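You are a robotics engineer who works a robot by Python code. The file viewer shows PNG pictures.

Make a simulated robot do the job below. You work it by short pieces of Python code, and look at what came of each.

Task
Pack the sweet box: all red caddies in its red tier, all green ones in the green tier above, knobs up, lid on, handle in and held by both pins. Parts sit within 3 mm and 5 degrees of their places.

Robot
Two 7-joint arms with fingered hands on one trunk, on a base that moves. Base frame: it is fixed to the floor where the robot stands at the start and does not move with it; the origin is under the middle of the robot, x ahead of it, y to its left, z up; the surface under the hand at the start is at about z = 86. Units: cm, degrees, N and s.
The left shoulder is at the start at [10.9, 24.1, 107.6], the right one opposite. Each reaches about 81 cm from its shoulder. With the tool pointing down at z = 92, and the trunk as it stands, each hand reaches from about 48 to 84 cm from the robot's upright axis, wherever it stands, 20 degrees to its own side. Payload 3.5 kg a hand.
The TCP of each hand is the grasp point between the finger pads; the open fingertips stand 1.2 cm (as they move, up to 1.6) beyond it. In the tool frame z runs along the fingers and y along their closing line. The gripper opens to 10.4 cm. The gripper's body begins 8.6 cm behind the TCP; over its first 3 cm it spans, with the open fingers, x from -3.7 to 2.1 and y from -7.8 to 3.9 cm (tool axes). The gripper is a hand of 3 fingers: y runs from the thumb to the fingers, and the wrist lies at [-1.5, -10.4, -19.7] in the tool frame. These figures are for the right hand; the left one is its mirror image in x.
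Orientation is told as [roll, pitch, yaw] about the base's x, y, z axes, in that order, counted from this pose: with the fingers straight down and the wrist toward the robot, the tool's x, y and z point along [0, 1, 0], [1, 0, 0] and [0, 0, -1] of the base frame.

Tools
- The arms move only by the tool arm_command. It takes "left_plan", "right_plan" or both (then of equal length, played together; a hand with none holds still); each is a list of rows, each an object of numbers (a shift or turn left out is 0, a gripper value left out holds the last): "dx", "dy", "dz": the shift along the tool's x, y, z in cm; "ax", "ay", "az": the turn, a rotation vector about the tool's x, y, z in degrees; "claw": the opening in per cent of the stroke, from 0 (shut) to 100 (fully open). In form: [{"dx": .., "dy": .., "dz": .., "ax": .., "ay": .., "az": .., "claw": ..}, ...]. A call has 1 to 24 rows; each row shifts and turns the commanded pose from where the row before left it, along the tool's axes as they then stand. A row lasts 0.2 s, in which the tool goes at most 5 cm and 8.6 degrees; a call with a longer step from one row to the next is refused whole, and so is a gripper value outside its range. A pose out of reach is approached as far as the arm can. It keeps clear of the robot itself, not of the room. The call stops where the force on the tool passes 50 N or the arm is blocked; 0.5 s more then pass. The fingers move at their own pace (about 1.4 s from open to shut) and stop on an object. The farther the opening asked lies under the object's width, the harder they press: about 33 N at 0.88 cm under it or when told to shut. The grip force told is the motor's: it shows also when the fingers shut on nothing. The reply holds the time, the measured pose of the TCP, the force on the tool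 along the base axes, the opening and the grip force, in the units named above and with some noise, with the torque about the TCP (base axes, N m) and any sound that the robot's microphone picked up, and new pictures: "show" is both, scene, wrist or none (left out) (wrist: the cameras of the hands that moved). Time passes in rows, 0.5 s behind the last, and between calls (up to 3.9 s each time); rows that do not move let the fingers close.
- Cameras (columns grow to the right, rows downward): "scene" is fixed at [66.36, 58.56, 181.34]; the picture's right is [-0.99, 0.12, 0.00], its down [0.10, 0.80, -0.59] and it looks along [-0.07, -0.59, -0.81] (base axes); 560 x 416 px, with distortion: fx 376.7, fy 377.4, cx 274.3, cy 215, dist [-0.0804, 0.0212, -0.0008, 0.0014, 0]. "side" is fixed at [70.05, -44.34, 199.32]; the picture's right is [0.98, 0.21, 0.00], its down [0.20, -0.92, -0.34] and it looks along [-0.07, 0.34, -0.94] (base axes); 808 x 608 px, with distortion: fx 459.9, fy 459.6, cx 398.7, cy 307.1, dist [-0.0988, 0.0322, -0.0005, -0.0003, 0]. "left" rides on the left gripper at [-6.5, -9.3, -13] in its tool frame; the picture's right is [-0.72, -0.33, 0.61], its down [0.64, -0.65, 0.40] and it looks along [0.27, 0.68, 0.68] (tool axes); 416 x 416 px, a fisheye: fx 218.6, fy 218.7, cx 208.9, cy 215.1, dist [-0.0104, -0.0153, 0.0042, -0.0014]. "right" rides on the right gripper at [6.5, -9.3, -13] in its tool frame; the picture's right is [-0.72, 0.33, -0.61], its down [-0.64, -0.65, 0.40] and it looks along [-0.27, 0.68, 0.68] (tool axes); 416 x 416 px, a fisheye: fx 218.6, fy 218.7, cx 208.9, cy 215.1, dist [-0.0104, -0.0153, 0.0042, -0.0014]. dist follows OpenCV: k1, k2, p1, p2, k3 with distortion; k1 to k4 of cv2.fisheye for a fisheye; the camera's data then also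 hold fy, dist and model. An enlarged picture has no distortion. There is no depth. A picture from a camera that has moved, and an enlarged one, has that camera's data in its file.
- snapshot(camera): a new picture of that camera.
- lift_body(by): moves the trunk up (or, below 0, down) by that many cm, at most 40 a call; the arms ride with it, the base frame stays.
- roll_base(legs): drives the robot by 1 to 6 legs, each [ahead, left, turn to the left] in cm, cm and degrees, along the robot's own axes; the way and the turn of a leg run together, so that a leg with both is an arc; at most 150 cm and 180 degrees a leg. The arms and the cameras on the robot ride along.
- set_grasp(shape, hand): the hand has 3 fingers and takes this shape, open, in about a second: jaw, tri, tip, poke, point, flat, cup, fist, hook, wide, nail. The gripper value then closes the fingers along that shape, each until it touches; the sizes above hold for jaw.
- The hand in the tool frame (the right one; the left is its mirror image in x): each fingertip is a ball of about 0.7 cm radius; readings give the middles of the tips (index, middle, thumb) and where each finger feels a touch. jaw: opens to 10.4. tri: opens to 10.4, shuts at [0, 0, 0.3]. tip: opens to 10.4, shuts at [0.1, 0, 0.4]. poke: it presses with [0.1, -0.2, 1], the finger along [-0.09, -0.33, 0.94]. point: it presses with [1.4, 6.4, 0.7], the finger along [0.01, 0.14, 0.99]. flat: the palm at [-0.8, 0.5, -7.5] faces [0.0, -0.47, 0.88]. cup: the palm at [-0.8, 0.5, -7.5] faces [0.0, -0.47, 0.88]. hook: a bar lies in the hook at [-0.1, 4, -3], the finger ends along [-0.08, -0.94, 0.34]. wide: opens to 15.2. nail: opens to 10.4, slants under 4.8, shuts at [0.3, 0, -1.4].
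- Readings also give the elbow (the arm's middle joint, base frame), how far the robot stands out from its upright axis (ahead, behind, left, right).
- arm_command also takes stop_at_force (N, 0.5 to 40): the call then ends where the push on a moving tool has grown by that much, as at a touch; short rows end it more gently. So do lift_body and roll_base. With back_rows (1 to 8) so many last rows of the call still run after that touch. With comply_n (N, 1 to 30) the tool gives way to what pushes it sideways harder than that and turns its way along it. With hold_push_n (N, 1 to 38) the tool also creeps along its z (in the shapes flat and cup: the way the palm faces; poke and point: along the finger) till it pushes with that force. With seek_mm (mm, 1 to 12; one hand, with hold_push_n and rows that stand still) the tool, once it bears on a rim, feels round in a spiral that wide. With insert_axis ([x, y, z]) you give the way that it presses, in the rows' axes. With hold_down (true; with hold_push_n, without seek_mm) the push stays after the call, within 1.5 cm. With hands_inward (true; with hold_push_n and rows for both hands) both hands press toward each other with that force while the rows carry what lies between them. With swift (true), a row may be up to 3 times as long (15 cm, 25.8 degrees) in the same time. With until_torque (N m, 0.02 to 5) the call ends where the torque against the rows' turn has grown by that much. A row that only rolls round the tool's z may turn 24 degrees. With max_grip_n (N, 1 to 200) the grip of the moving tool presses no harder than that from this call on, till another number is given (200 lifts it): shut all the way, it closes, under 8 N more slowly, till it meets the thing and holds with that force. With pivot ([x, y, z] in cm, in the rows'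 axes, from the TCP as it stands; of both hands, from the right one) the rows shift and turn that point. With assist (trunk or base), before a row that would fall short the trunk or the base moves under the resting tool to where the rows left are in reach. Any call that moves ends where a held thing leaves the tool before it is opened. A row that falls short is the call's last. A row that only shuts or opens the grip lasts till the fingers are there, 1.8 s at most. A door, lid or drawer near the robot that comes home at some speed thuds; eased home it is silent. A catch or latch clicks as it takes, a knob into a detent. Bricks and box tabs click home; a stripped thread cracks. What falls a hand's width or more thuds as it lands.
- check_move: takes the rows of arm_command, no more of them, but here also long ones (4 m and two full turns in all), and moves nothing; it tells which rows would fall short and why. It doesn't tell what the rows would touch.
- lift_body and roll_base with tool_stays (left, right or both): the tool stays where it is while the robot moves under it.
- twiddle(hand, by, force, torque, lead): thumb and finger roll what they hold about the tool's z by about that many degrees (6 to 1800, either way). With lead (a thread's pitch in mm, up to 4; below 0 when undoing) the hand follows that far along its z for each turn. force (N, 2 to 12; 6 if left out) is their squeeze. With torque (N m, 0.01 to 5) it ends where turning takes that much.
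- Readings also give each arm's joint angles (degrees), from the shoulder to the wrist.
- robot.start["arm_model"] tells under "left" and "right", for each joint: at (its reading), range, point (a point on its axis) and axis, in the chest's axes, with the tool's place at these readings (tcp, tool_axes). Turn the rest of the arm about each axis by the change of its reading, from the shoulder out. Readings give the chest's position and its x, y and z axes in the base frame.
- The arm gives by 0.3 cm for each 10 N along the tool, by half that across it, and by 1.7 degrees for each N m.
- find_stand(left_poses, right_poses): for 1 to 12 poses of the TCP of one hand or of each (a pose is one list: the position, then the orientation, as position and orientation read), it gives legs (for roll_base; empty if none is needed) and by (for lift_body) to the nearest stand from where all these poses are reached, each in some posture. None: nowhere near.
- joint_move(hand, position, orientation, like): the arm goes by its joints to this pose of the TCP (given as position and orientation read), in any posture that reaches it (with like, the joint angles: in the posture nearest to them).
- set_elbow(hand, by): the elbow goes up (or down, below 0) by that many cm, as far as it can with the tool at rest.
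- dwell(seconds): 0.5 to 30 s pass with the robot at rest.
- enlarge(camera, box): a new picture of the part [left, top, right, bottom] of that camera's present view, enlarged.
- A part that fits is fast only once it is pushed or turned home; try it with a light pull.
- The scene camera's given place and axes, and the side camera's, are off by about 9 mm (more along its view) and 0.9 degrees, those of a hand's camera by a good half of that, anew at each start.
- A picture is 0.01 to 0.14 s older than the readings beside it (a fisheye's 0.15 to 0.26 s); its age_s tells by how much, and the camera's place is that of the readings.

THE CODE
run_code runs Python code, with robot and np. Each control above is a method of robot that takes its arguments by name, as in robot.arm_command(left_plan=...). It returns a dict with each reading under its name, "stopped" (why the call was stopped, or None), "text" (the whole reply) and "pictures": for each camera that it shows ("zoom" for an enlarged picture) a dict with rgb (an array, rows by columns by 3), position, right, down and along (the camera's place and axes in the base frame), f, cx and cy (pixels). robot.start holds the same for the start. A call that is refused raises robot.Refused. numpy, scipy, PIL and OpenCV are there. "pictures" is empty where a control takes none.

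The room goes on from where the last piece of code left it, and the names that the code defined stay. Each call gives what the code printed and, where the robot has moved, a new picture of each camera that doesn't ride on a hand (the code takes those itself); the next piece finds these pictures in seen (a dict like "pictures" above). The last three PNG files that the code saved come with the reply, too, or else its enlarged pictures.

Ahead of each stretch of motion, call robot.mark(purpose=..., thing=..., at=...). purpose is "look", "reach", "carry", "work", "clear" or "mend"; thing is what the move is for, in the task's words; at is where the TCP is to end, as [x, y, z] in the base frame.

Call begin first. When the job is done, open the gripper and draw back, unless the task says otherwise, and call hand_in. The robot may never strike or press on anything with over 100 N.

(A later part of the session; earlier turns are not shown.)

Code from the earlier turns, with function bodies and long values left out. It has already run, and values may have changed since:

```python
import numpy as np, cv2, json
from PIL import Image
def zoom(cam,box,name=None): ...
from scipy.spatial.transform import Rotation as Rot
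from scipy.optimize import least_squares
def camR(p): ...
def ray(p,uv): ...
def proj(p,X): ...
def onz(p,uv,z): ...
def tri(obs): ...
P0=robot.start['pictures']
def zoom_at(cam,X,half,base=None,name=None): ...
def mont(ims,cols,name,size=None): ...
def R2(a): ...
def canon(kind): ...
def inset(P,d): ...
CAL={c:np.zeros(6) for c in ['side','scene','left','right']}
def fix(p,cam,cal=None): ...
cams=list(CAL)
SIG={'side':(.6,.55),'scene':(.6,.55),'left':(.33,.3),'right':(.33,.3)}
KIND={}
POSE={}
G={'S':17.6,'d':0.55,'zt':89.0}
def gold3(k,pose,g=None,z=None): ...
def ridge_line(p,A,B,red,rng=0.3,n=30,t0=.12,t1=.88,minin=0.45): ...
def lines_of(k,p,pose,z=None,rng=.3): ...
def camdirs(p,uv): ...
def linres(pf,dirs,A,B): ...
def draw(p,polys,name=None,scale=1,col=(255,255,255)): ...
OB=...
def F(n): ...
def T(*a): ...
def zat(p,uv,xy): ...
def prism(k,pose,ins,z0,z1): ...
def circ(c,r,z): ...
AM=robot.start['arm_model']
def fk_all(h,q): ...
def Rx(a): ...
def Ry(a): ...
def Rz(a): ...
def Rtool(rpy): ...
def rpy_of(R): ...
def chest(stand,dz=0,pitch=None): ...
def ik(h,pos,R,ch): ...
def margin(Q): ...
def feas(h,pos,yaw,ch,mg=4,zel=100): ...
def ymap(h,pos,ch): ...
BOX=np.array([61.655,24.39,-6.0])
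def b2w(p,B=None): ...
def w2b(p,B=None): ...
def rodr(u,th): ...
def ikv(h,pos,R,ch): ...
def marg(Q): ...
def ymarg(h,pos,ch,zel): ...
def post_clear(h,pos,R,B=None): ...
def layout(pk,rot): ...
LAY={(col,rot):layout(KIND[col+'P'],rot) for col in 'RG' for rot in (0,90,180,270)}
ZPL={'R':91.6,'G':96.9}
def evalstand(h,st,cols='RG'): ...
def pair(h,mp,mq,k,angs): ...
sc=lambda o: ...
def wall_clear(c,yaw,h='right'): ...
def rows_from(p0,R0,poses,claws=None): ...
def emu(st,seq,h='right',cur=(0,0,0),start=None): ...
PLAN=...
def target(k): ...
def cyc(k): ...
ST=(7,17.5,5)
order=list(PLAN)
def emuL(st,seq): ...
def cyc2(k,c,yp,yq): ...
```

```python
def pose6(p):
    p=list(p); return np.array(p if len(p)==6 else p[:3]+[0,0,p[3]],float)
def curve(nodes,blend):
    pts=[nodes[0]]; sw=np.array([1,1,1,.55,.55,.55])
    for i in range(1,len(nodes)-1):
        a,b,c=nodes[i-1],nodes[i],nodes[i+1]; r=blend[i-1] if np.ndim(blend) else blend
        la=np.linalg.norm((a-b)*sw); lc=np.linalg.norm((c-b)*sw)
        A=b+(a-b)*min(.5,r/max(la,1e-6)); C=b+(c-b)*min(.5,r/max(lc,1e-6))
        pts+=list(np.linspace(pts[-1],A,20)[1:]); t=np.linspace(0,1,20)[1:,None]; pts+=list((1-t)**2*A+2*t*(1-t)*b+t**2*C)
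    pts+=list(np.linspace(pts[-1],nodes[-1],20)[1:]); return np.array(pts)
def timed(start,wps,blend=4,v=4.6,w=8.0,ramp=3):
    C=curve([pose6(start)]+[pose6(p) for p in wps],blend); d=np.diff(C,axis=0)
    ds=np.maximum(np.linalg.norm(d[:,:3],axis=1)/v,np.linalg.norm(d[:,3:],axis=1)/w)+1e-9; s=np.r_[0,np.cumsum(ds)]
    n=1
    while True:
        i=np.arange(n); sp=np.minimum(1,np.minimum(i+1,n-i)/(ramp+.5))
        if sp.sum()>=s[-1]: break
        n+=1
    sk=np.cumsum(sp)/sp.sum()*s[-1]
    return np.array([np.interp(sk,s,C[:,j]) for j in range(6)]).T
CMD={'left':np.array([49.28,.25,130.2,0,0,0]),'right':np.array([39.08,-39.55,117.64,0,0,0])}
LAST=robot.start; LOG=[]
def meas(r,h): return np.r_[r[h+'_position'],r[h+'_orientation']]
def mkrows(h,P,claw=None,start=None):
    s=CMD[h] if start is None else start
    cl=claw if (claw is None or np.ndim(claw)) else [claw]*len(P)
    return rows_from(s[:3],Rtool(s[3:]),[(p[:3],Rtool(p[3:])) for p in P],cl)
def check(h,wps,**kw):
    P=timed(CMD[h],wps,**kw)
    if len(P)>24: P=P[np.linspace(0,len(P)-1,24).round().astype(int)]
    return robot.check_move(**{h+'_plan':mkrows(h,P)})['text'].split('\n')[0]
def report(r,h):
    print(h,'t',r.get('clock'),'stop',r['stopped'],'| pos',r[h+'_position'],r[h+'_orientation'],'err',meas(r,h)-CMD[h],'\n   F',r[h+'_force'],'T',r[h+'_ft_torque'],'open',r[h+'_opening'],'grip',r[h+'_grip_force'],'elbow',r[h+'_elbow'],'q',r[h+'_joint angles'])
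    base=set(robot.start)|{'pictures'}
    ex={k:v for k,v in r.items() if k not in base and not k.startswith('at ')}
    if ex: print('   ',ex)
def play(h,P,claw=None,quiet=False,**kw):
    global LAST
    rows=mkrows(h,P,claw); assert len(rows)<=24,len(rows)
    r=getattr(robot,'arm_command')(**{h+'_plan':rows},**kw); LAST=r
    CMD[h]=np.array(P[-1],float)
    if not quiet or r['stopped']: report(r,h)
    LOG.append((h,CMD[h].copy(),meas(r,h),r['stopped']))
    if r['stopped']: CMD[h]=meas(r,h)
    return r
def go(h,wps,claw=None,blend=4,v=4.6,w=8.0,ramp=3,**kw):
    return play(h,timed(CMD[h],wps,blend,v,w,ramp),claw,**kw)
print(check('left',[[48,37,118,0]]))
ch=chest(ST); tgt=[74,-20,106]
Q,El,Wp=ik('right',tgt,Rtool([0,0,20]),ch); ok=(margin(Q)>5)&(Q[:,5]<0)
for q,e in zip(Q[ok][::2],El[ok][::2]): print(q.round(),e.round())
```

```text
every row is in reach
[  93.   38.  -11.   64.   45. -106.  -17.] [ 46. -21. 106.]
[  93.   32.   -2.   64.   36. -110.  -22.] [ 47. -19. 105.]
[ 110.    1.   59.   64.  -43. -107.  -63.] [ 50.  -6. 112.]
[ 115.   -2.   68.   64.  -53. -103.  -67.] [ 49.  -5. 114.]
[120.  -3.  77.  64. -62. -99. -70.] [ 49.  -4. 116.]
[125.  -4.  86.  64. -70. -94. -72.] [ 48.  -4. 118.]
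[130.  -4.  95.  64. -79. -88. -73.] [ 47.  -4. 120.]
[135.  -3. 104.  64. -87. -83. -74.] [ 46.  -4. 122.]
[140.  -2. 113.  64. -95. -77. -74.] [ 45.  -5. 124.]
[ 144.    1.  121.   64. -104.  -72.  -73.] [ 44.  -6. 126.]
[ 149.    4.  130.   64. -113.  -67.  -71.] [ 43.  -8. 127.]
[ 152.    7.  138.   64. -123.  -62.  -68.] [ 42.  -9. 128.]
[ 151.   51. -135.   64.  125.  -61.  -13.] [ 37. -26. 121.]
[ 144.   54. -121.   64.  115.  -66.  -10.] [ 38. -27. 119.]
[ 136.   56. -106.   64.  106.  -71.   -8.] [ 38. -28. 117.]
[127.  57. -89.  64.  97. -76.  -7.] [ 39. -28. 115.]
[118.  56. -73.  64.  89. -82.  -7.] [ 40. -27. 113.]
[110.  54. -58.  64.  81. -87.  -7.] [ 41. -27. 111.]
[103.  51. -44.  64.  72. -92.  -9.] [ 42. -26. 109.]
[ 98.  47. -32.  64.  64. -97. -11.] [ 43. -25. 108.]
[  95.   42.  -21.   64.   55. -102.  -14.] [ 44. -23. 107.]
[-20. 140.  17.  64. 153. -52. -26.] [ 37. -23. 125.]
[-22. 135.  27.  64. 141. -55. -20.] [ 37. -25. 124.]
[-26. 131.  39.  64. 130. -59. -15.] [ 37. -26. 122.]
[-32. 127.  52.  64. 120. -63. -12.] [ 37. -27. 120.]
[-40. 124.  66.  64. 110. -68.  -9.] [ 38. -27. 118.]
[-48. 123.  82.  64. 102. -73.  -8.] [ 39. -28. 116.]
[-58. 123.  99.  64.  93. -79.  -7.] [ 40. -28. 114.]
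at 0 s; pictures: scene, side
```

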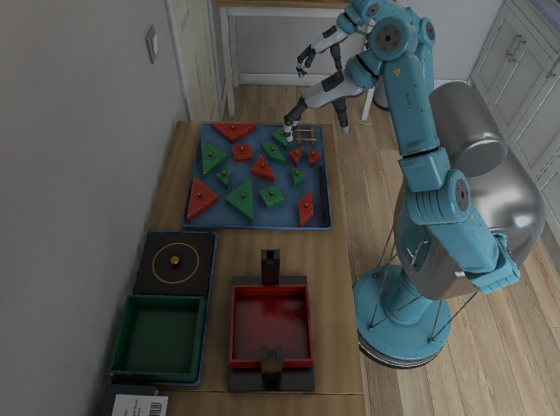

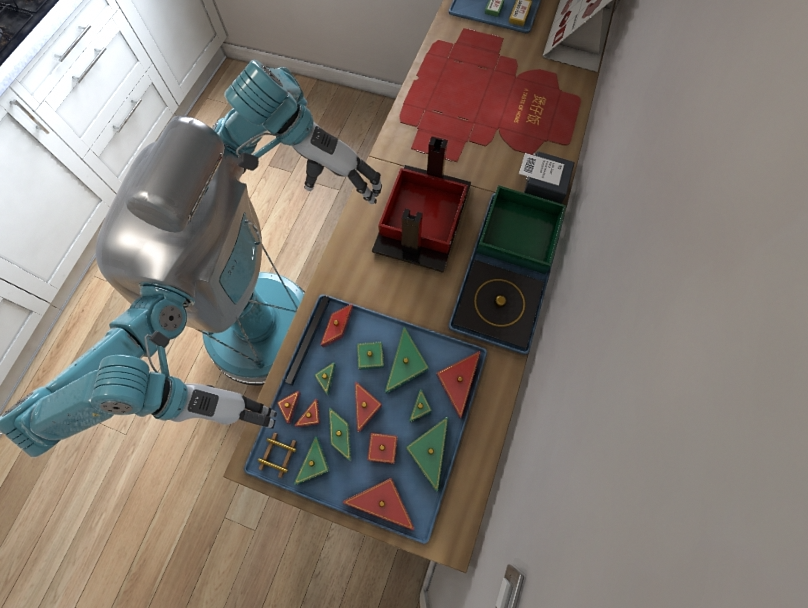

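```python
like=np.array([118,56,-73,64,89,-82,-7.]); c,Rc=chest(ST)
for t in np.linspace(0,1,6):
    p,R,pts_,_=fk_all('right',(1-t)*np.array(AM['right']['at'])+t*like); print((Rc@p+c).round(),rpy_of(Rc@R).round(),(Rc@pts_[3]+c).round())
robot.mark(purpose='clear',thing='left hand, out of the way to the sweet box',at=[48,37,118])
r=go('left',[[48,37,118,0]])
robot.mark(purpose='reach',thing='large red caddy',at=[float(POSE['RL2'][0]),float(POSE['RL2'][1]),90.3])
r=robot.roll_base(legs=[[7,17.5,0]][:0] or [[7.75,17.2,5]]); LAST=r; print(r['text'])
```

```text
[ 49. -19. 118.] [-0. -0.  5.] [ 17. -32. 123.]
[ 52. -26. 115.] [11. -5.  1.] [ 19. -35. 116.]
[ 57. -29. 110.] [19. -6.  2.] [ 23. -36. 111.]
[ 63. -27. 106.] [20. -5.  7.] [ 29. -34. 108.]
[ 69. -23. 104.] [13. -3. 14.] [ 35. -32. 109.]
[ 74. -20. 106.] [-0.  0. 21.] [ 40. -27. 113.]
left t 2.6 stop None | pos [47.92, 37.07, 118.16] [0.0, -0.1, -0.1] err [-0.08  0.07  0.16  0.   -0.1  -0.1 ] 
   F [0.3, 0.4, -0.3] T [0.02, -0.03, -0.01] open 10.34 grip 0.2 elbow [22.26, 50.19, 117.47] q [143.9, 65.5, -77.6, 96.7, 92.8, -104.3, 31.7]
    {"left joints allow a turn about the tool's z of": [80.0, -60.0]}
clock: 4.4
left_position: [51.36, 58.54, 118.04]
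left_orientation: [-0.1, 0.0, 5.1]
left_force: [-0.3, -0.6, -0.2]
left_ft_torque: [-0.01, 0.0, 0.02]
left_opening: 10.34
left_grip_force: 0.0
left_shape: jaw
left_fingertips: [[-0.59, 5.69, 0.3], [1.09, 5.85, 0.35], [-0.03, -5.93, 0.17]]
left_joint angles: [143.9, 65.5, -77.6, 96.7, 92.8, -104.4, 31.7]
left_elbow: [24.96, 69.44, 117.25]
right_position: [49.36, -18.67, 117.83]
right_orientation: [-0.1, -0.1, 5.1]
right_force: [0.2, 0.3, -0.2]
right_ft_torque: [-0.02, 0.01, 0.02]
right_opening: 10.35
right_grip_force: 0.1
right_shape: jaw
right_fingertips: [[0.6, 5.83, 0.31], [-1.14, 5.97, 0.36], [0.05, -5.94, 0.27]]
right_joint angles: [41.1, 120.1, 15.2, 107.9, 119.1, -83.9, 23.1]
right_elbow: [17.8, -31.56, 122.77]
trunk travel left (down, up): [-17.3, 58.1]
robot x, y, heading: [7.28, 17.44, 5.0]
stands out: [55.6, 24.0, 57.0, 57.2]
chest position: [15.96, 18.17, 107.91]
chest axes: [[0.9642, 0.0842, -0.2514], [-0.0872, 0.9962, -0.0005], [0.2504, 0.0224, 0.9679]]
at 4 s; pictures: scene, side
```

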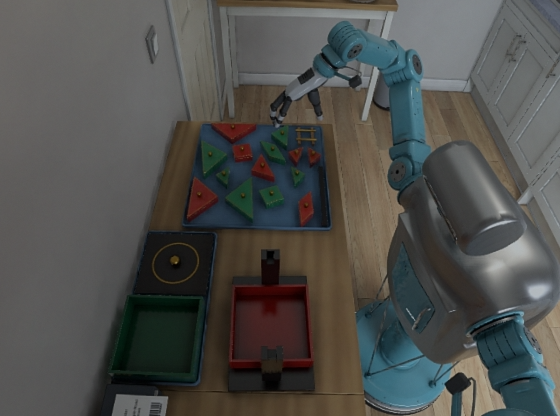

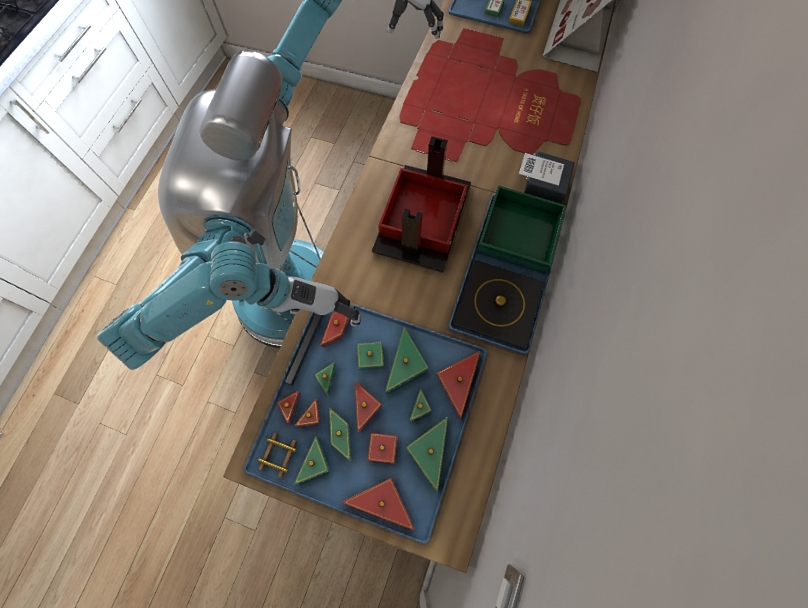

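```python
CMD['left']=meas(LAST,'left'); CMD['right']=meas(LAST,'right')
def snap(cam): return robot.snapshot(camera=cam)['pictures'][cam]
def zoom_pts(cam,base,X,pad=8,minh=30):
    pf=fix(base,cam); X=np.array(X); d=X-pf['position']; ang=np.degrees(np.arccos((d@pf['along'])/np.linalg.norm(d,axis=1)))
    if ang.mean()>58 or ang.max()>72: return None
    uv=proj(pf,X); H,W=base['rgb'].shape[:2]; lo=uv.min(0)-pad; hi=uv.max(0)+pad; c=(lo+hi)/2; hw=max((hi[0]-lo[0])/2,(hi[1]-lo[1])/2*W/H,minh); hh=hw*H/W
    box=[max(0,c[0]-hw),max(0,c[1]-hh),min(W,c[0]+hw),min(H,c[1]+hh)]
    try: return zoom(cam,[int(round(b)) for b in box])
    except robot.Refused as e: print('refused',e); return None
VIEWS=[]  # each: cam, base picture, tcp reading, obs list (piece, edge, dirs)
for c in cams: VIEWS.append(dict(cam=c,p=P0[c],tcp=meas(robot.start,c) if c in ('left','right') else None,obs=[(k,i,d) for k,cc,p,i,d in OB if cc==c],zs={}))
def observe(cam,keys,rng=.5,add=True):
    b=snap(cam); V=dict(cam=cam,p=b,tcp=meas(LAST,cam) if cam in ('left','right') else None,obs=[],zs={})
    for k in keys:
        z=zoom_pts(cam,b,gold3(k,POSE[k]))
        if z is None: continue
        V['zs'][k]=z; pf=fix(z,cam)
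        V['obs']+=[(k,i,camdirs(pf,l)) for i,l in lines_of(k,pf,POSE[k],rng=rng)]
    if add: VIEWS.append(V)
    return V
def vres(V,pf=None):
    pf=pf or fix(V['p'],V['cam']); out={}
    for k,i,d in V['obs']:
        Q=gold3(k,POSE[k]); out.setdefault(k,[]).append(linres(pf,d,Q[i],Q[(i+1)%len(Q)]).mean())
    return {k:np.round(v,2).tolist() for k,v in out.items()}
V=observe('right',list(POSE)); print(vres(V))
def camtool(p,tcp):
    R=Rtool(tcp[3:]); return R.T@(np.array(p['position'])-tcp[:3]), np.round(camR(p)@R,4)
print(camtool(P0['right'],meas(robot.start,'right'))); print(camtool(V['p'],V['tcp']))
bl=snap('left'); print(camtool(P0['left'],meas(robot.start,'left'))[0],camtool(bl,meas(LAST,'left'))[0])
V1=V; BL1=bl
Image.fromarray(np.hstack([V['p']['rgb'],bl['rgb']])).resize((1664,832),Image.LANCZOS).save('a.png')
ZR1=[zoom_pts('right',V['p'],b2w([[-10,-13,93],[10,-13,93],[10,10,93],[-10,10,93]]))]
ZL1=[zoom_pts('left',bl,b2w([[-10,-13,93],[10,-13,93],[10,10,93],[-10,10,93]]))]
robot.set_grasp(shape='tri',hand='right')
r=robot.joint_move(hand='right',position=[77.5,-20.3,100],orientation=[0,0,20],like=like.tolist()); LAST=r
CMD['right']=np.array([77.5,-20.3,100,0,0,20.]); report(r,'right'); print(r['right_fingertips'])
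```

```text
{'RL1': [-0.15, 0.1], 'RL2': [-0.02, 0.15, -0.09], 'RM': [-0.03, 0.14], 'RS1': [-0.0, 0.1, -0.1], 'RS2': [0.05, -0.1, 0.05], 'RP': [-0.06, 0.13, 0.04, -0.12], 'GL1': [0.03, 0.1], 'GL2': [0.03, -0.12, 0.09], 'GM': [-0.0, -0.08, 0.12], 'GS1': [-0.01, 0.1, -0.1], 'GS2': [0.04, -0.13, 0.11], 'GQ': [0.15, -0.02, -0.15, 0.02], 'GP': [-0.06, -0.17]}
(array([  6.45,  -9.28, -13.26]), array([[-0.72,  0.32, -0.61],
       [-0.64, -0.65,  0.4 ],
       [-0.27,  0.68,  0.68]]))
(array([  6.46,  -9.35, -13.08]), array([[-0.72,  0.33, -0.61],
       [-0.64, -0.65,  0.4 ],
       [-0.27,  0.68,  0.68]]))
[ -6.3   -9.36 -12.92] [ -6.36  -9.39 -12.89]
right t 8.2 stop None | pos [77.63, -20.42, 99.97] [0.0, 0.2, 20.1] err [ 0.13 -0.12 -0.03  0.    0.2   0.1 ] 
   F [-0.1, 0.7, 0.4] T [-0.01, 0.0, -0.01] open 10.22 grip 0.0 elbow [41.86, -26.35, 110.2] q [107.8, 52.6, -68.5, 57.3, 85.7, -75.4, -11.7]
[[0.78, 5.77, 0.31], [-0.87, 5.88, 0.4], [0.05, -5.94, 0.27]]
at 8 s; pictures: scene, side, a.png
```

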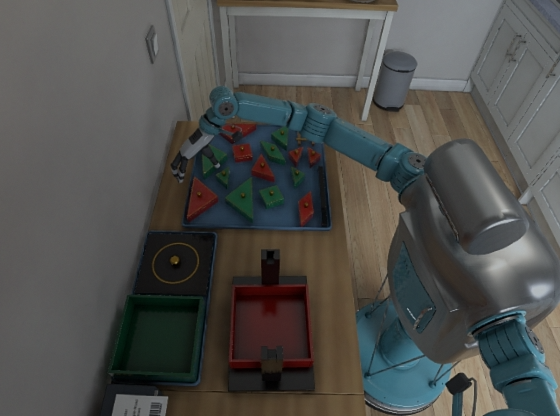

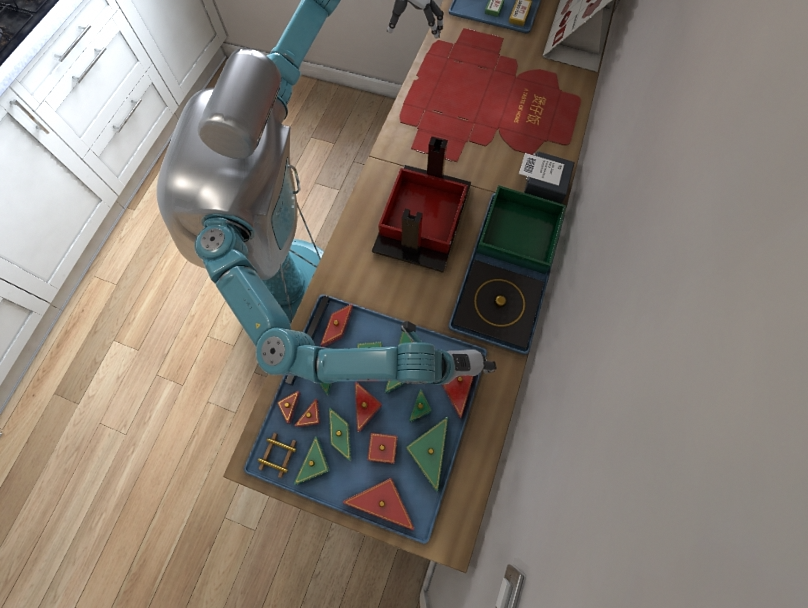

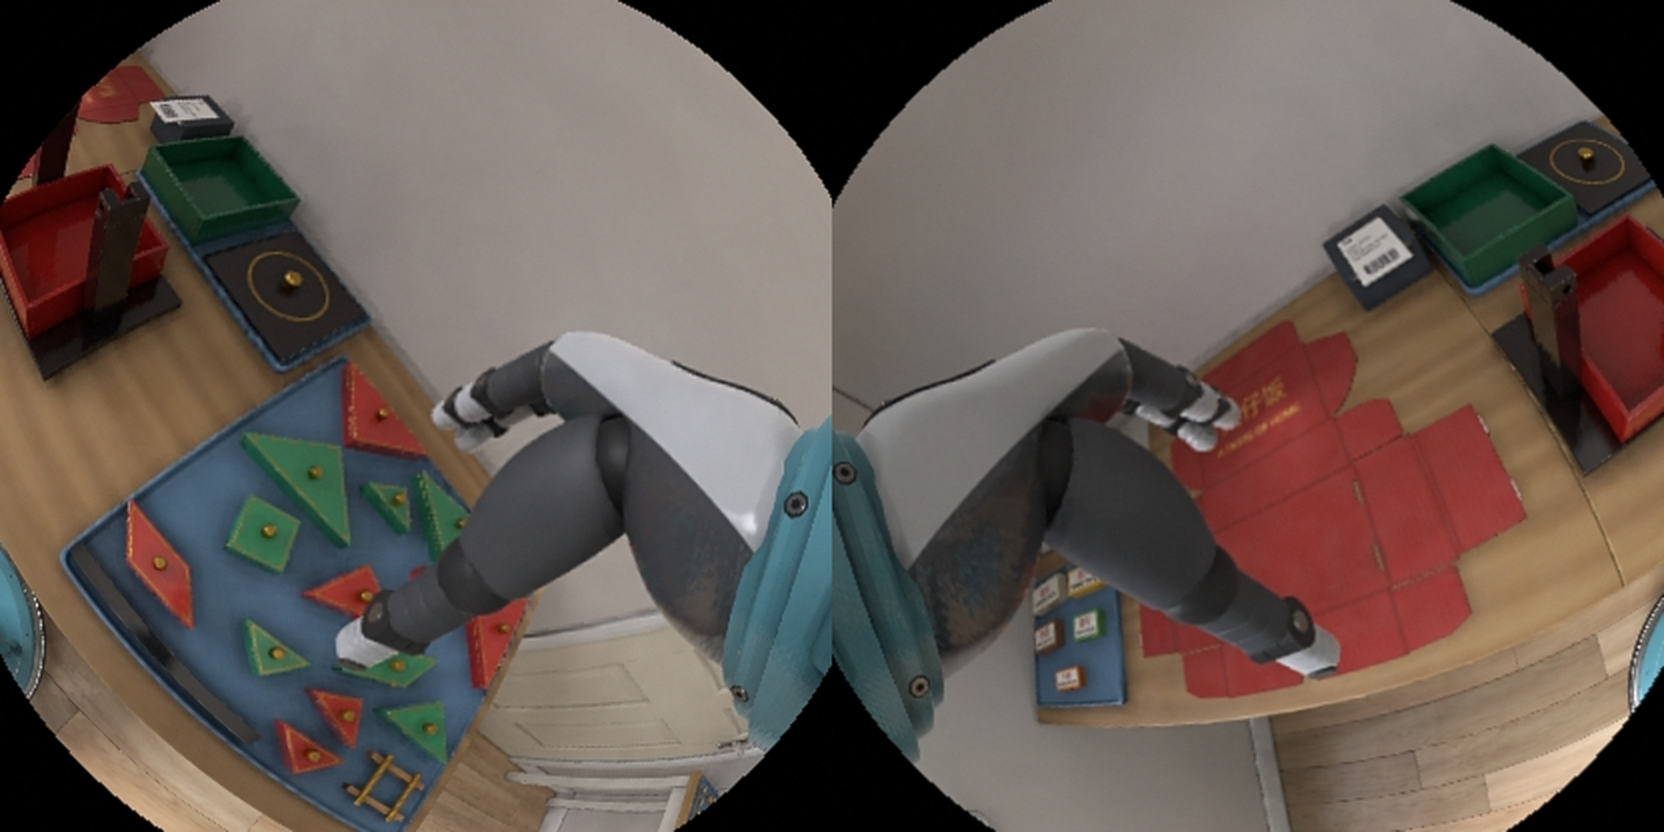

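```python
V=observe('right',list(POSE),rng=.6); print(vres(V)); print(camtool(V['p'],V['tcp'])[0])
def bundle(sp=.03,sr=.04,fixS=None,verbose=True):
    ks=list(POSE0); hv=[i for i,V in enumerate(VIEWS) if V['cam'] in('left','right')]
    arr=[]
    for V in VIEWS:
        ob=[o for o in V['obs'] if o[0] in ks]
        arr.append((np.array([ks.index(o[0]) for o in ob]),np.array([o[1] for o in ob]),np.array([o[2] for o in ob])))
    nk=len(ks); nE=np.array([len(canon(KIND[k])) for k in ks])
    U0=np.zeros((nk,4,2)); U1=np.zeros((nk,4,2))
    for j,k in enumerate(ks):
        c=canon(KIND[k]); U0[j,:len(c)]=c; U1[j,:len(c)]=inset(c,1)-c
    def f(x):
        cal={c:x[6*i:6*i+6] for i,c in enumerate(cams)}; S,d,zt=x[24:27]; ps=x[27:27+3*nk].reshape(-1,3); dv=x[27+3*nk:].reshape(-1,6); r=[]
        L=U0*S+U1*d; a=np.radians(ps[:,2])[:,None]
        Q=np.stack([L[...,0]*np.cos(a)-L[...,1]*np.sin(a)+ps[:,:1],L[...,0]*np.sin(a)+L[...,1]*np.cos(a)+ps[:,1:2],np.full((nk,4),zt)],-1)
        for n,V in enumerate(VIEWS):
            kk,ii,dd=arr[n]
            if len(kk)==0: continue
            c=cal[V['cam']]+(dv[hv.index(n)] if n in hv else 0); pf=fix(V['p'],'x',{'x':c}); o=pf['position']
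            A=Q[kk,ii]-o; B=Q[kk,(ii+1)%nE[kk]]-o; N=np.cross(A,B); N/=np.linalg.norm(N,axis=1)[:,None]
            r.append((np.einsum('nij,nj->ni',dd@camR(pf),N)*np.linalg.norm((A+B)/2,axis=1)[:,None]).ravel()/.012)
        for c in cams: r+=[cal[c][:3]/SIG[c][0],cal[c][3:]/SIG[c][1]]
        r+=[(dv[:,:3]/sp).ravel(),(dv[:,3:]/sr).ravel()]
        if fixS: r.append([(S-fixS)/.002])
        return np.concatenate(r)
    x0=np.r_[np.concatenate([CAL[c] for c in cams]),G['S'],G['d'],G['zt'],np.array([POSE0[k] for k in ks]).ravel(),np.zeros(6*len(hv))]
    s=least_squares(f,x0,loss='soft_l1',max_nfev=30,x_scale='jac')
    for i,c in enumerate(cams): CAL[c]=s.x[6*i:6*i+6]
    G.update(zip(['S','d','zt'],map(float,s.x[24:27])))
    for k,p in zip(ks,s.x[27:27+3*nk].reshape(-1,3)):
        POSE0[k]=p
        if k not in MOVED: POSE[k]=p.copy()
    sd=np.sqrt(np.diag(np.linalg.pinv(s.jac.T@s.jac)))
    if verbose:
        print('rms',np.sqrt(np.mean(s.fun**2)).round(2),G,'sd',sd[24:30]); print(CAL); print('cal sd',sd[18:24]); print(s.x[27+3*nk:].reshape(-1,6))
    return s
POSE0={k:v.copy() for k,v in POSE.items()}; MOVED=set()
s=bundle(); print(POSE['RL2'],POSE['RS1'])
Image.fromarray(draw(fix(V['p'],'right'),[gold3(k,POSE[k]) for k in POSE],scale=2)).save('a.png')
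```

```text
{'RL2': [-0.2, 0.08, 0.16], 'GL1': [-0.14, 0.1, 0.03], 'GL2': [0.06, -0.04, -0.16], 'GS2': [0.12, -0.07, -0.12]}
[  6.59  -9.35 -13.09]
rms 0.62 {'S': 18.145316073287706, 'd': 0.43117624643865243, 'zt': 88.99971732863095} sd [0.04 0.   0.27 0.26 0.31 0.13]
{'side': array([ 0.25,  0.17, -0.78, -0.09,  0.48, -0.5 ]), 'scene': array([-0.54, -0.1 ,  0.48, -0.71, -0.81,  0.62]), 'left': array([ 0.2 , -1.03,  0.09,  0.53,  0.02, -0.07]), 'right': array([ 0.11,  0.27, -0.03, -0.12, -0.03,  0.4 ])}
cal sd [0.26 0.24 0.22 0.08 0.06 0.09]
[[ 0.   -0.    0.    0.    0.   -0.  ]
 [-0.03  0.03 -0.   -0.01  0.03  0.07]
 [ 0.    0.01  0.01  0.1  -0.01  0.01]
 [ 0.02 -0.08 -0.01 -0.04 -0.01 -0.08]]
[ 79.31 -20.66  83.03] [ 39.9  -35.16  86.41]
at 8 s; pictures: a.png
```

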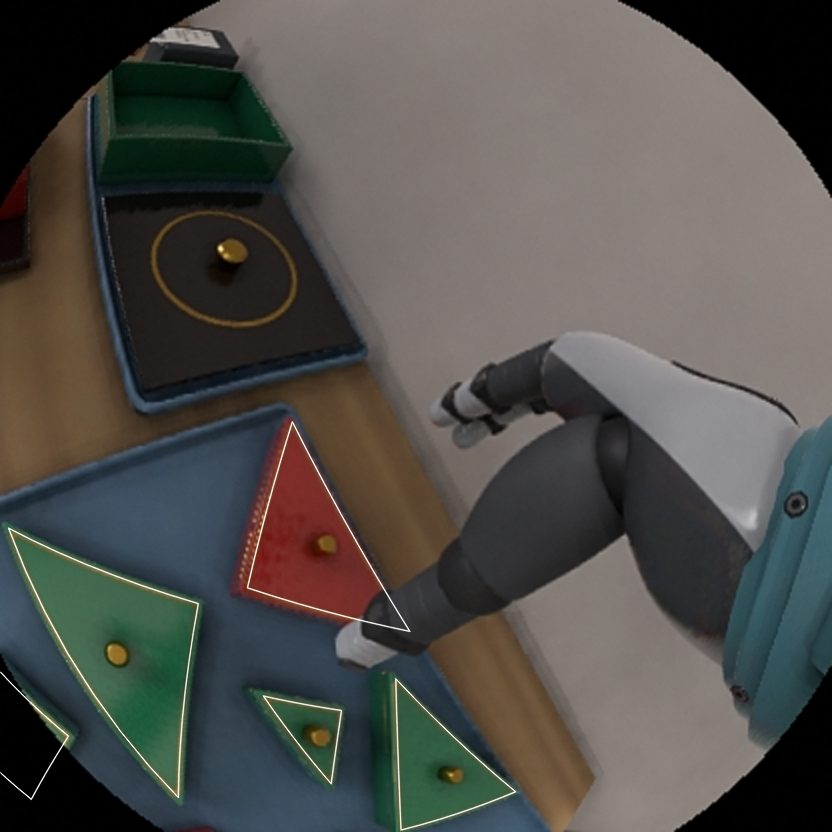

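```python
def tipsW(r,h,tcp=None):
    t=meas(r,h) if tcp is None else tcp; return np.array(r[h+'_fingertips'])@Rtool(t[3:]).T+t[:3]
def ball(p,X,rad=.7):
    d=X-p['position']; d/=np.linalg.norm(d); a=np.cross(d,[0,0,1.]); a/=np.linalg.norm(a); b=np.cross(d,a); t=np.linspace(0,2*np.pi,20,endpoint=False)[:,None]
    return X+rad*(np.cos(t)*a+np.sin(t)*b)
def tips_view(h,cams_=('right','scene','side'),name='a.png',extra=[]):
    TW=tipsW(LAST,h); ims=[]
    for c in cams_:
        b=snap(c); z=zoom_pts(c,b,TW,pad=14,minh=25)
        if z is None: continue
        pf=fix(z,c); ims.append(draw(pf,[ball(pf,X) for X in TW]+extra,scale=2 if c!='side' else 1,col=(255,255,0)))
    mont(ims,2,name)
tips_view('right')
```

```text
at 8 s; pictures: none, as the robot has not moved
```

View /workdir/runs/start0/a.png

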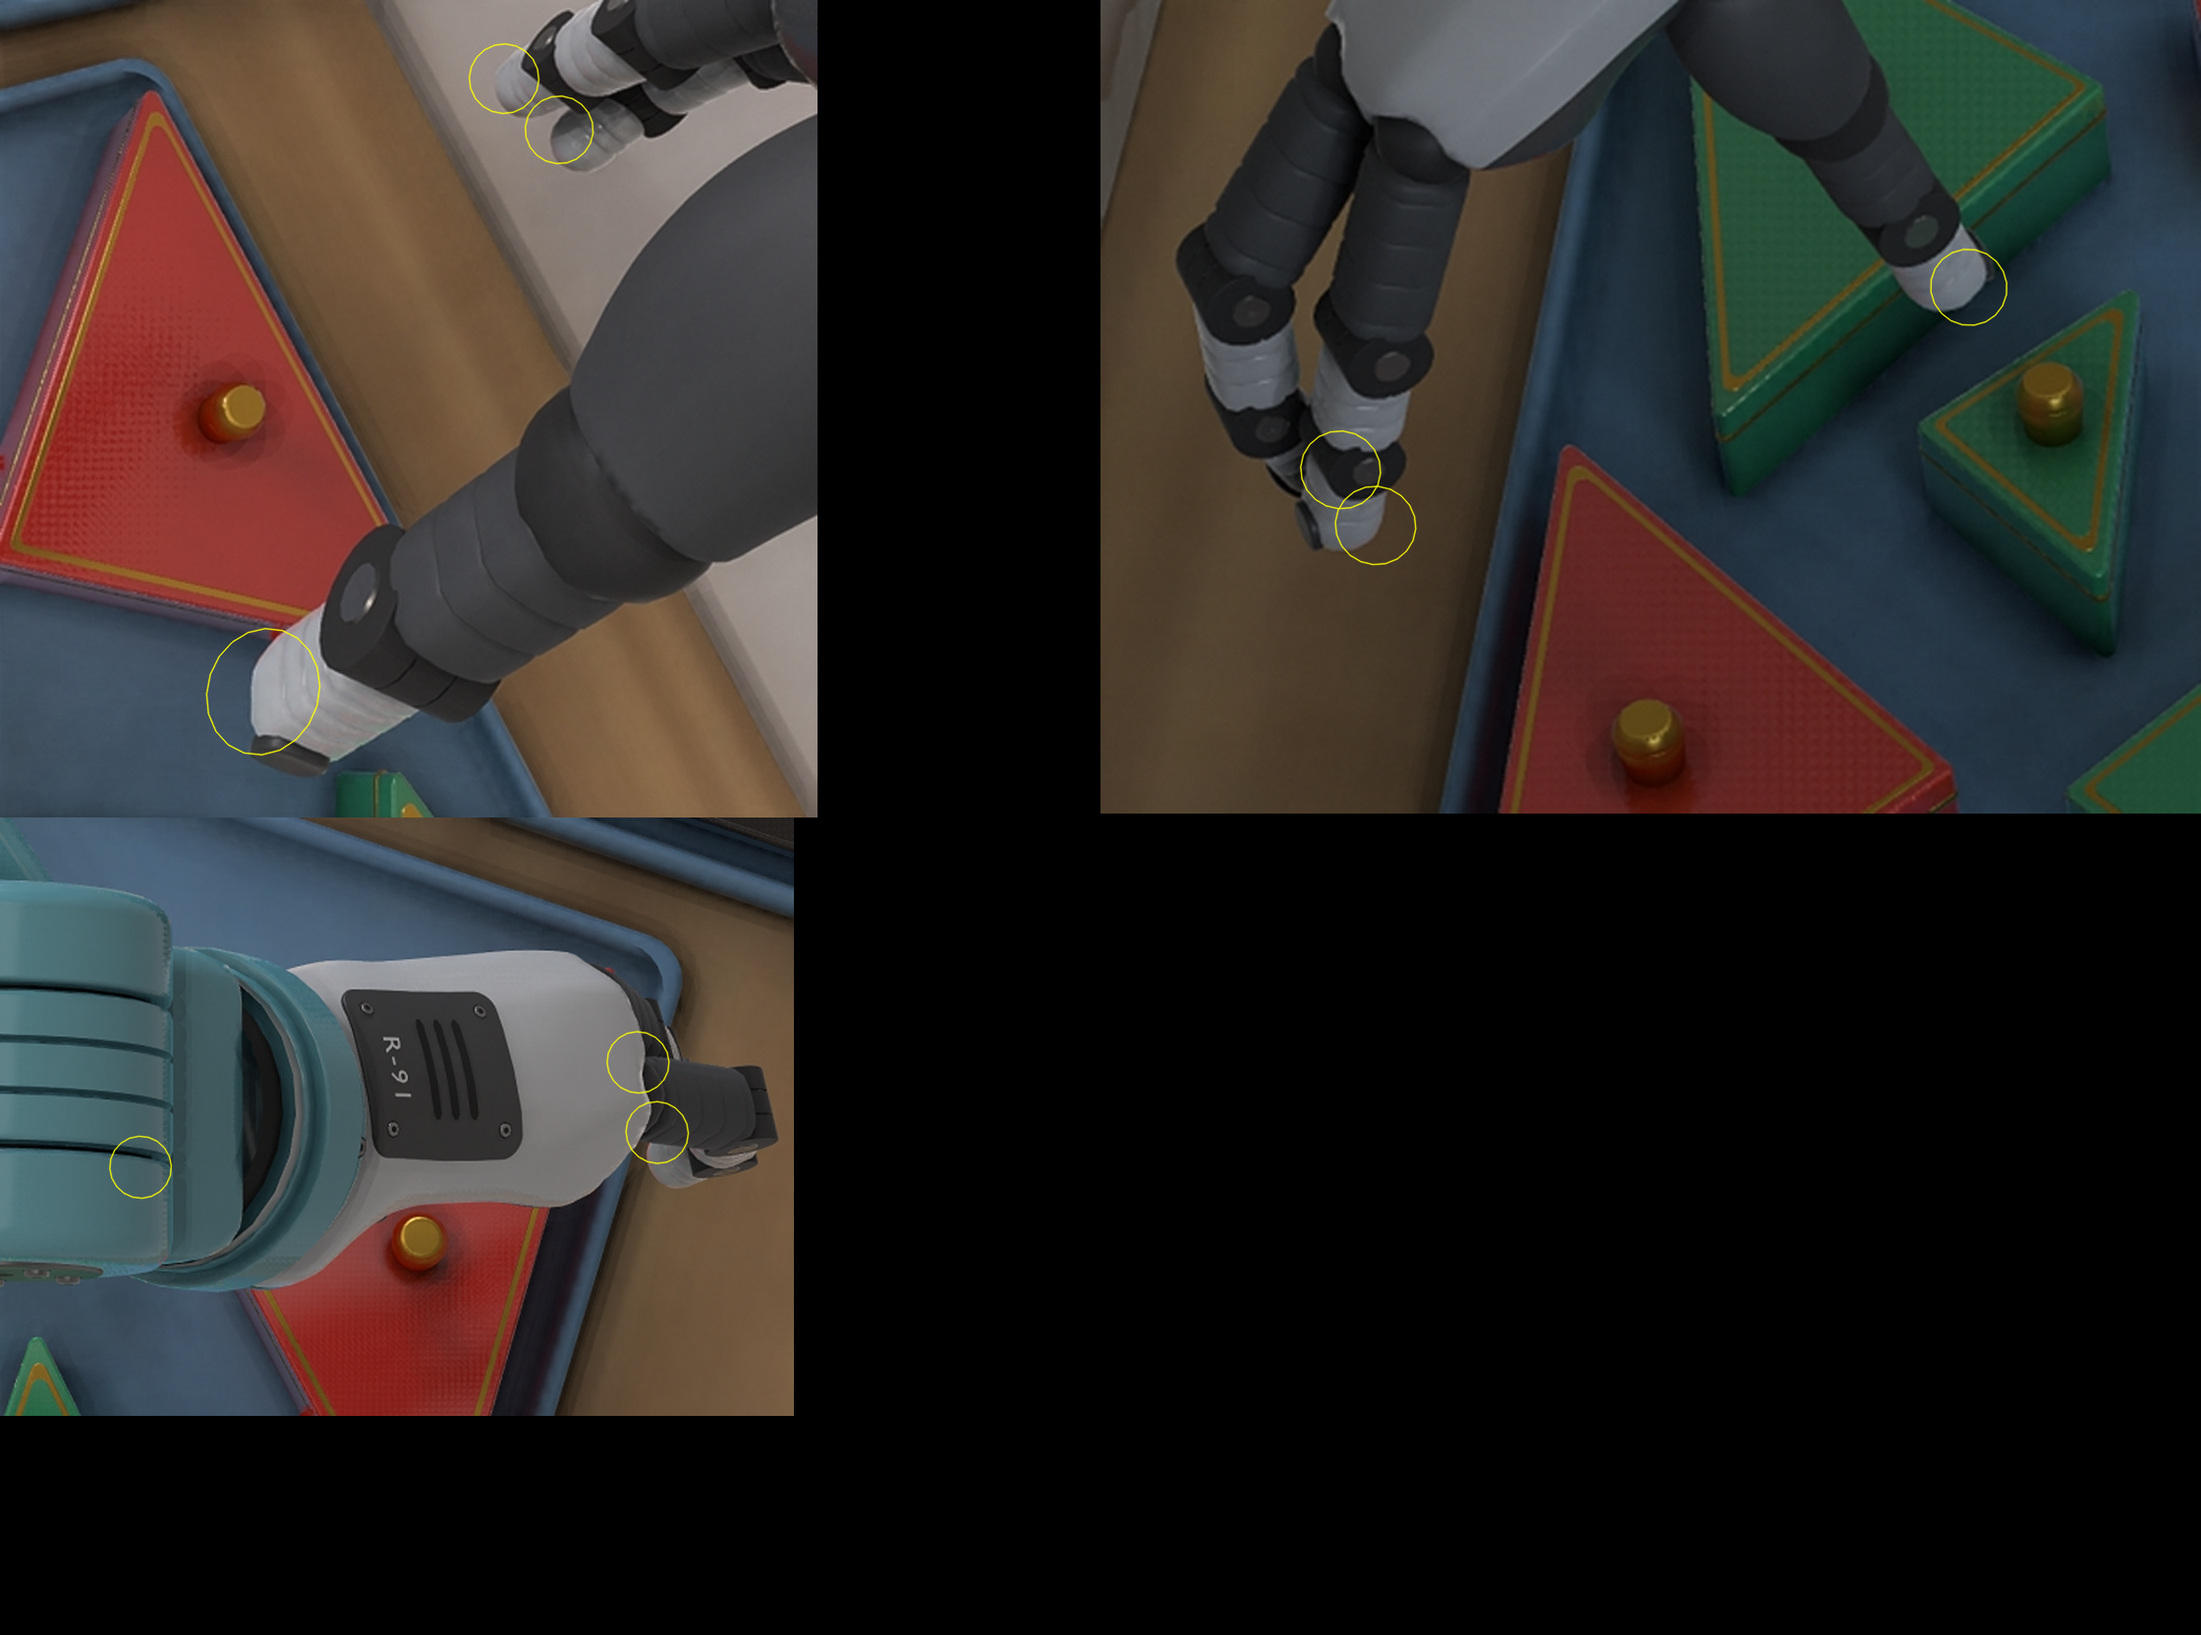

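```python
TW=tipsW(LAST,'right'); TIPOB=[]  # (cam, nominal pic, dir in cam frame, world point)
for c,offs,sc_ in [('right',{0:(24,6),1:(25,9),2:(47,2)},2),('scene',{0:(-32,-16),2:(-21,-13)},2),('side',{1:(21,24)},1)]:
    b=snap(c); z=zoom_pts(c,b,TW,pad=14,minh=25); pf=fix(z,c)
    for i,o in offs.items():
        uv=proj(pf,TW[i])[0]+np.array(o)/sc_/.993; TIPOB.append((c,b,camdirs(pf,[uv])[0],TW[i].copy()))
ZOB=[]
def bundle(sp=.07,sr=.08,fixS=(18,.08),verbose=True):
    ks=list(POSE0); hv=[i for i,V in enumerate(VIEWS) if V['cam'] in('left','right')]
    arr=[]
    for V in VIEWS:
        ob=[o for o in V['obs'] if o[0] in ks]
        arr.append((np.array([ks.index(o[0]) for o in ob]),np.array([o[1] for o in ob]),np.array([o[2] for o in ob])))
    nk=len(ks); nE=np.array([len(canon(KIND[k])) for k in ks])
    U0=np.zeros((nk,4,2)); U1=np.zeros((nk,4,2))
    for j,k in enumerate(ks):
        c=canon(KIND[k]); U0[j,:len(c)]=c; U1[j,:len(c)]=inset(c,1)-c
    def f(x):
        cal={c:x[6*i:6*i+6] for i,c in enumerate(cams)}; S,d,zt=x[24:27]; ps=x[27:27+3*nk].reshape(-1,3); dv=x[27+3*nk:].reshape(-1,6); r=[]
        L=U0*S+U1*d; a=np.radians(ps[:,2])[:,None]
        Q=np.stack([L[...,0]*np.cos(a)-L[...,1]*np.sin(a)+ps[:,:1],L[...,0]*np.sin(a)+L[...,1]*np.cos(a)+ps[:,1:2],np.full((nk,4),zt)],-1)
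        for n,V in enumerate(VIEWS):
            kk,ii,dd=arr[n]
            if len(kk)==0: continue
            c=cal[V['cam']]+(dv[hv.index(n)] if n in hv else 0); pf=fix(V['p'],'x',{'x':c}); o=pf['position']
            A=Q[kk,ii]-o; B=Q[kk,(ii+1)%nE[kk]]-o; N=np.cross(A,B); N/=np.linalg.norm(N,axis=1)[:,None]
            r.append((np.einsum('nij,nj->ni',dd@camR(pf),N)*np.linalg.norm((A+B)/2,axis=1)[:,None]).ravel()/.012)
        for c,b,dr,X in TIPOB:
            pf=fix(b,c,cal); r.append(np.cross(dr@camR(pf),X-pf['position'])/.18)
        for z,sg in ZOB: r.append([(zt-z)/sg])
        for c in cams: r+=[cal[c][:3]/SIG[c][0],cal[c][3:]/SIG[c][1]]
        r+=[(dv[:,:3]/sp).ravel(),(dv[:,3:]/sr).ravel()]
        if fixS: r.append([(S-fixS[0])/fixS[1]])
        return np.concatenate(r)
    x0=np.r_[np.concatenate([CAL[c] for c in cams]),G['S'],G['d'],G['zt'],np.array([POSE0[k] for k in ks]).ravel(),np.zeros(6*len(hv))]
    s=least_squares(f,x0,loss='soft_l1',max_nfev=30,x_scale='jac')
    for i,c in enumerate(cams): CAL[c]=s.x[6*i:6*i+6]
    G.update(zip(['S','d','zt'],map(float,s.x[24:27])))
    for k,p in zip(ks,s.x[27:27+3*nk].reshape(-1,3)):
        POSE0[k]=p
        if k not in MOVED: POSE[k]=p.copy()
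    sd=np.sqrt(np.diag(np.linalg.pinv(s.jac.T@s.jac)))
    if verbose:
        print('rms',np.sqrt(np.mean(s.fun**2)).round(2),G,'sd',sd[24:30]); print(CAL); print('cal sd',sd[18:24]); print(s.x[27+3*nk:].reshape(-1,6))
    return s
s=bundle(); print(POSE['RL2'],POSE['RS1'])
for c,b,dr,X in TIPOB:
    pf=fix(b,c); print(c,np.linalg.norm(np.cross(dr@camR(pf),X-pf['position'])).round(2))
```

```text
rms 0.56 {'S': 18.061605293484817, 'd': 0.42888547711068337, 'zt': 89.08682380778535} sd [0.04 0.   0.14 0.13 0.12 0.15]
{'side': array([-0.07, -0.3 , -0.16, -0.09,  0.46, -0.58]), 'scene': array([-0.22,  0.15,  0.69, -0.71, -0.86,  0.55]), 'left': array([ 0.07, -0.49,  0.12,  0.47, -0.  , -0.12]), 'right': array([-0.4 ,  0.12, -0.3 , -0.08, -0.05,  0.33])}
cal sd [0.09 0.1  0.15 0.1  0.08 0.11]
[[ 0.   -0.01  0.    0.02 -0.   -0.01]
 [-0.09  0.04 -0.01 -0.02  0.02  0.09]
 [ 0.01  0.04  0.05  0.11 -0.02  0.02]
 [ 0.05 -0.12 -0.06 -0.07 -0.01 -0.1 ]]
[ 78.83 -20.2   82.94] [ 39.58 -34.58  86.33]
right 0.04
right 0.06
right 0.04
scene 0.09
scene 0.09
side 0.05
at 8 s; pictures: 196_zoom.png, 198_zoom.png, 200_zoom.png
```

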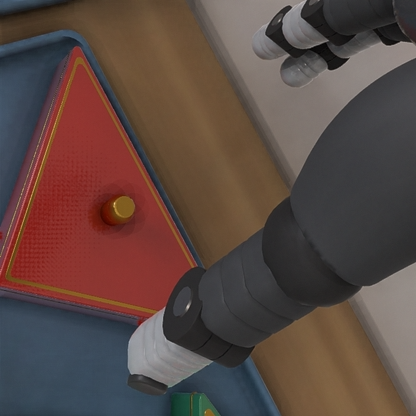

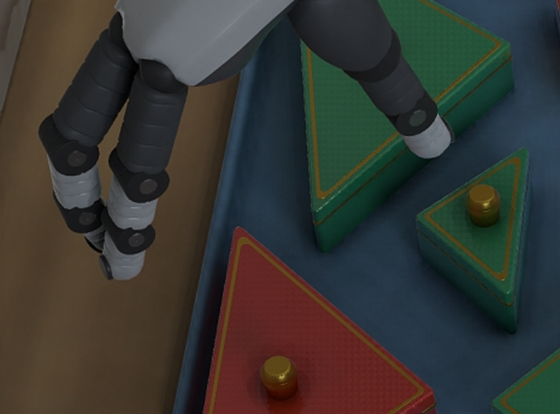

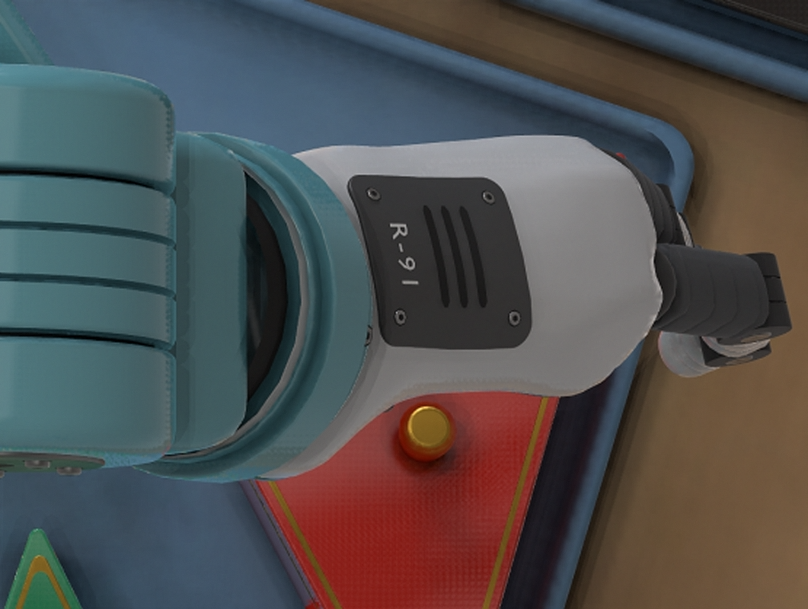

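```python
def grasp_xy(k,yaw,off=(0,.15)): return POSE[k][:2]-(Rtool([0,0,yaw])@np.r_[off,0])[:2]
g=grasp_xy('RL2',20)
r=go('right',[[*g,95,20],[*g,90.75,20]],claw=24,v=2.2,blend=3); print(r['right_fingertips'])
V=observe('right',list(POSE),rng=.4); print(vres(V)); print(camtool(V['p'],V['tcp'])[0])
def close_view(h,name='a.png',cams_=None,extra=[],balls=True,rad=2.5):
    TW=tipsW(LAST,h); ims=[]; c0=meas(LAST,h)[:3]
    for c in cams_ or (h,'scene','side'):
        b=snap(c); z=zoom_pts(c,b,c0+rad*np.array([[1,0,0],[-1,0,0],[0,1,0],[0,-1,0],[0,0,1],[0,0,-1]]),pad=4,minh=22)
        if z is None: continue
        pf=fix(z,c); im=draw(pf,([ball(pf,X) for X in TW] if balls else [])+extra,scale=600/z['rgb'].shape[0],col=(255,255,0)); ims.append(im[:600,(im.shape[1]-600)//2:][:,:600])
    mont(ims,3,name)
close_view('right',name='g1.png')
```

```text
right t 10.1 stop None | pos [78.76, -20.07, 90.75] [0.0, 0.2, 20.1] err [0.07 0.18 0.   0.   0.2  0.1 ] 
   F [-0.2, -0.1, 0.5] T [-0.02, 0.01, 0.01] open 2.41 grip 0.1 elbow [41.92, -26.25, 105.89] q [96.1, 53.1, -67.5, 58.4, 85.2, -64.7, -12.9]
    {"right joints allow a turn about the tool's z of": [110.0, -20.0]}
[[0.9, 1.93, 0.4], [-0.86, 1.85, 0.39], [-0.02, -2.0, 0.27]]
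{'RL2': [-0.14, 0.15, 0.1], 'GL1': [-0.17, 0.15, -0.0], 'GL2': [0.11, -0.15, -0.07], 'GS2': [0.17, -0.13, -0.08]}
[  6.44  -9.39 -13.02]
at 10 s; pictures: scene, side, g1.png
```

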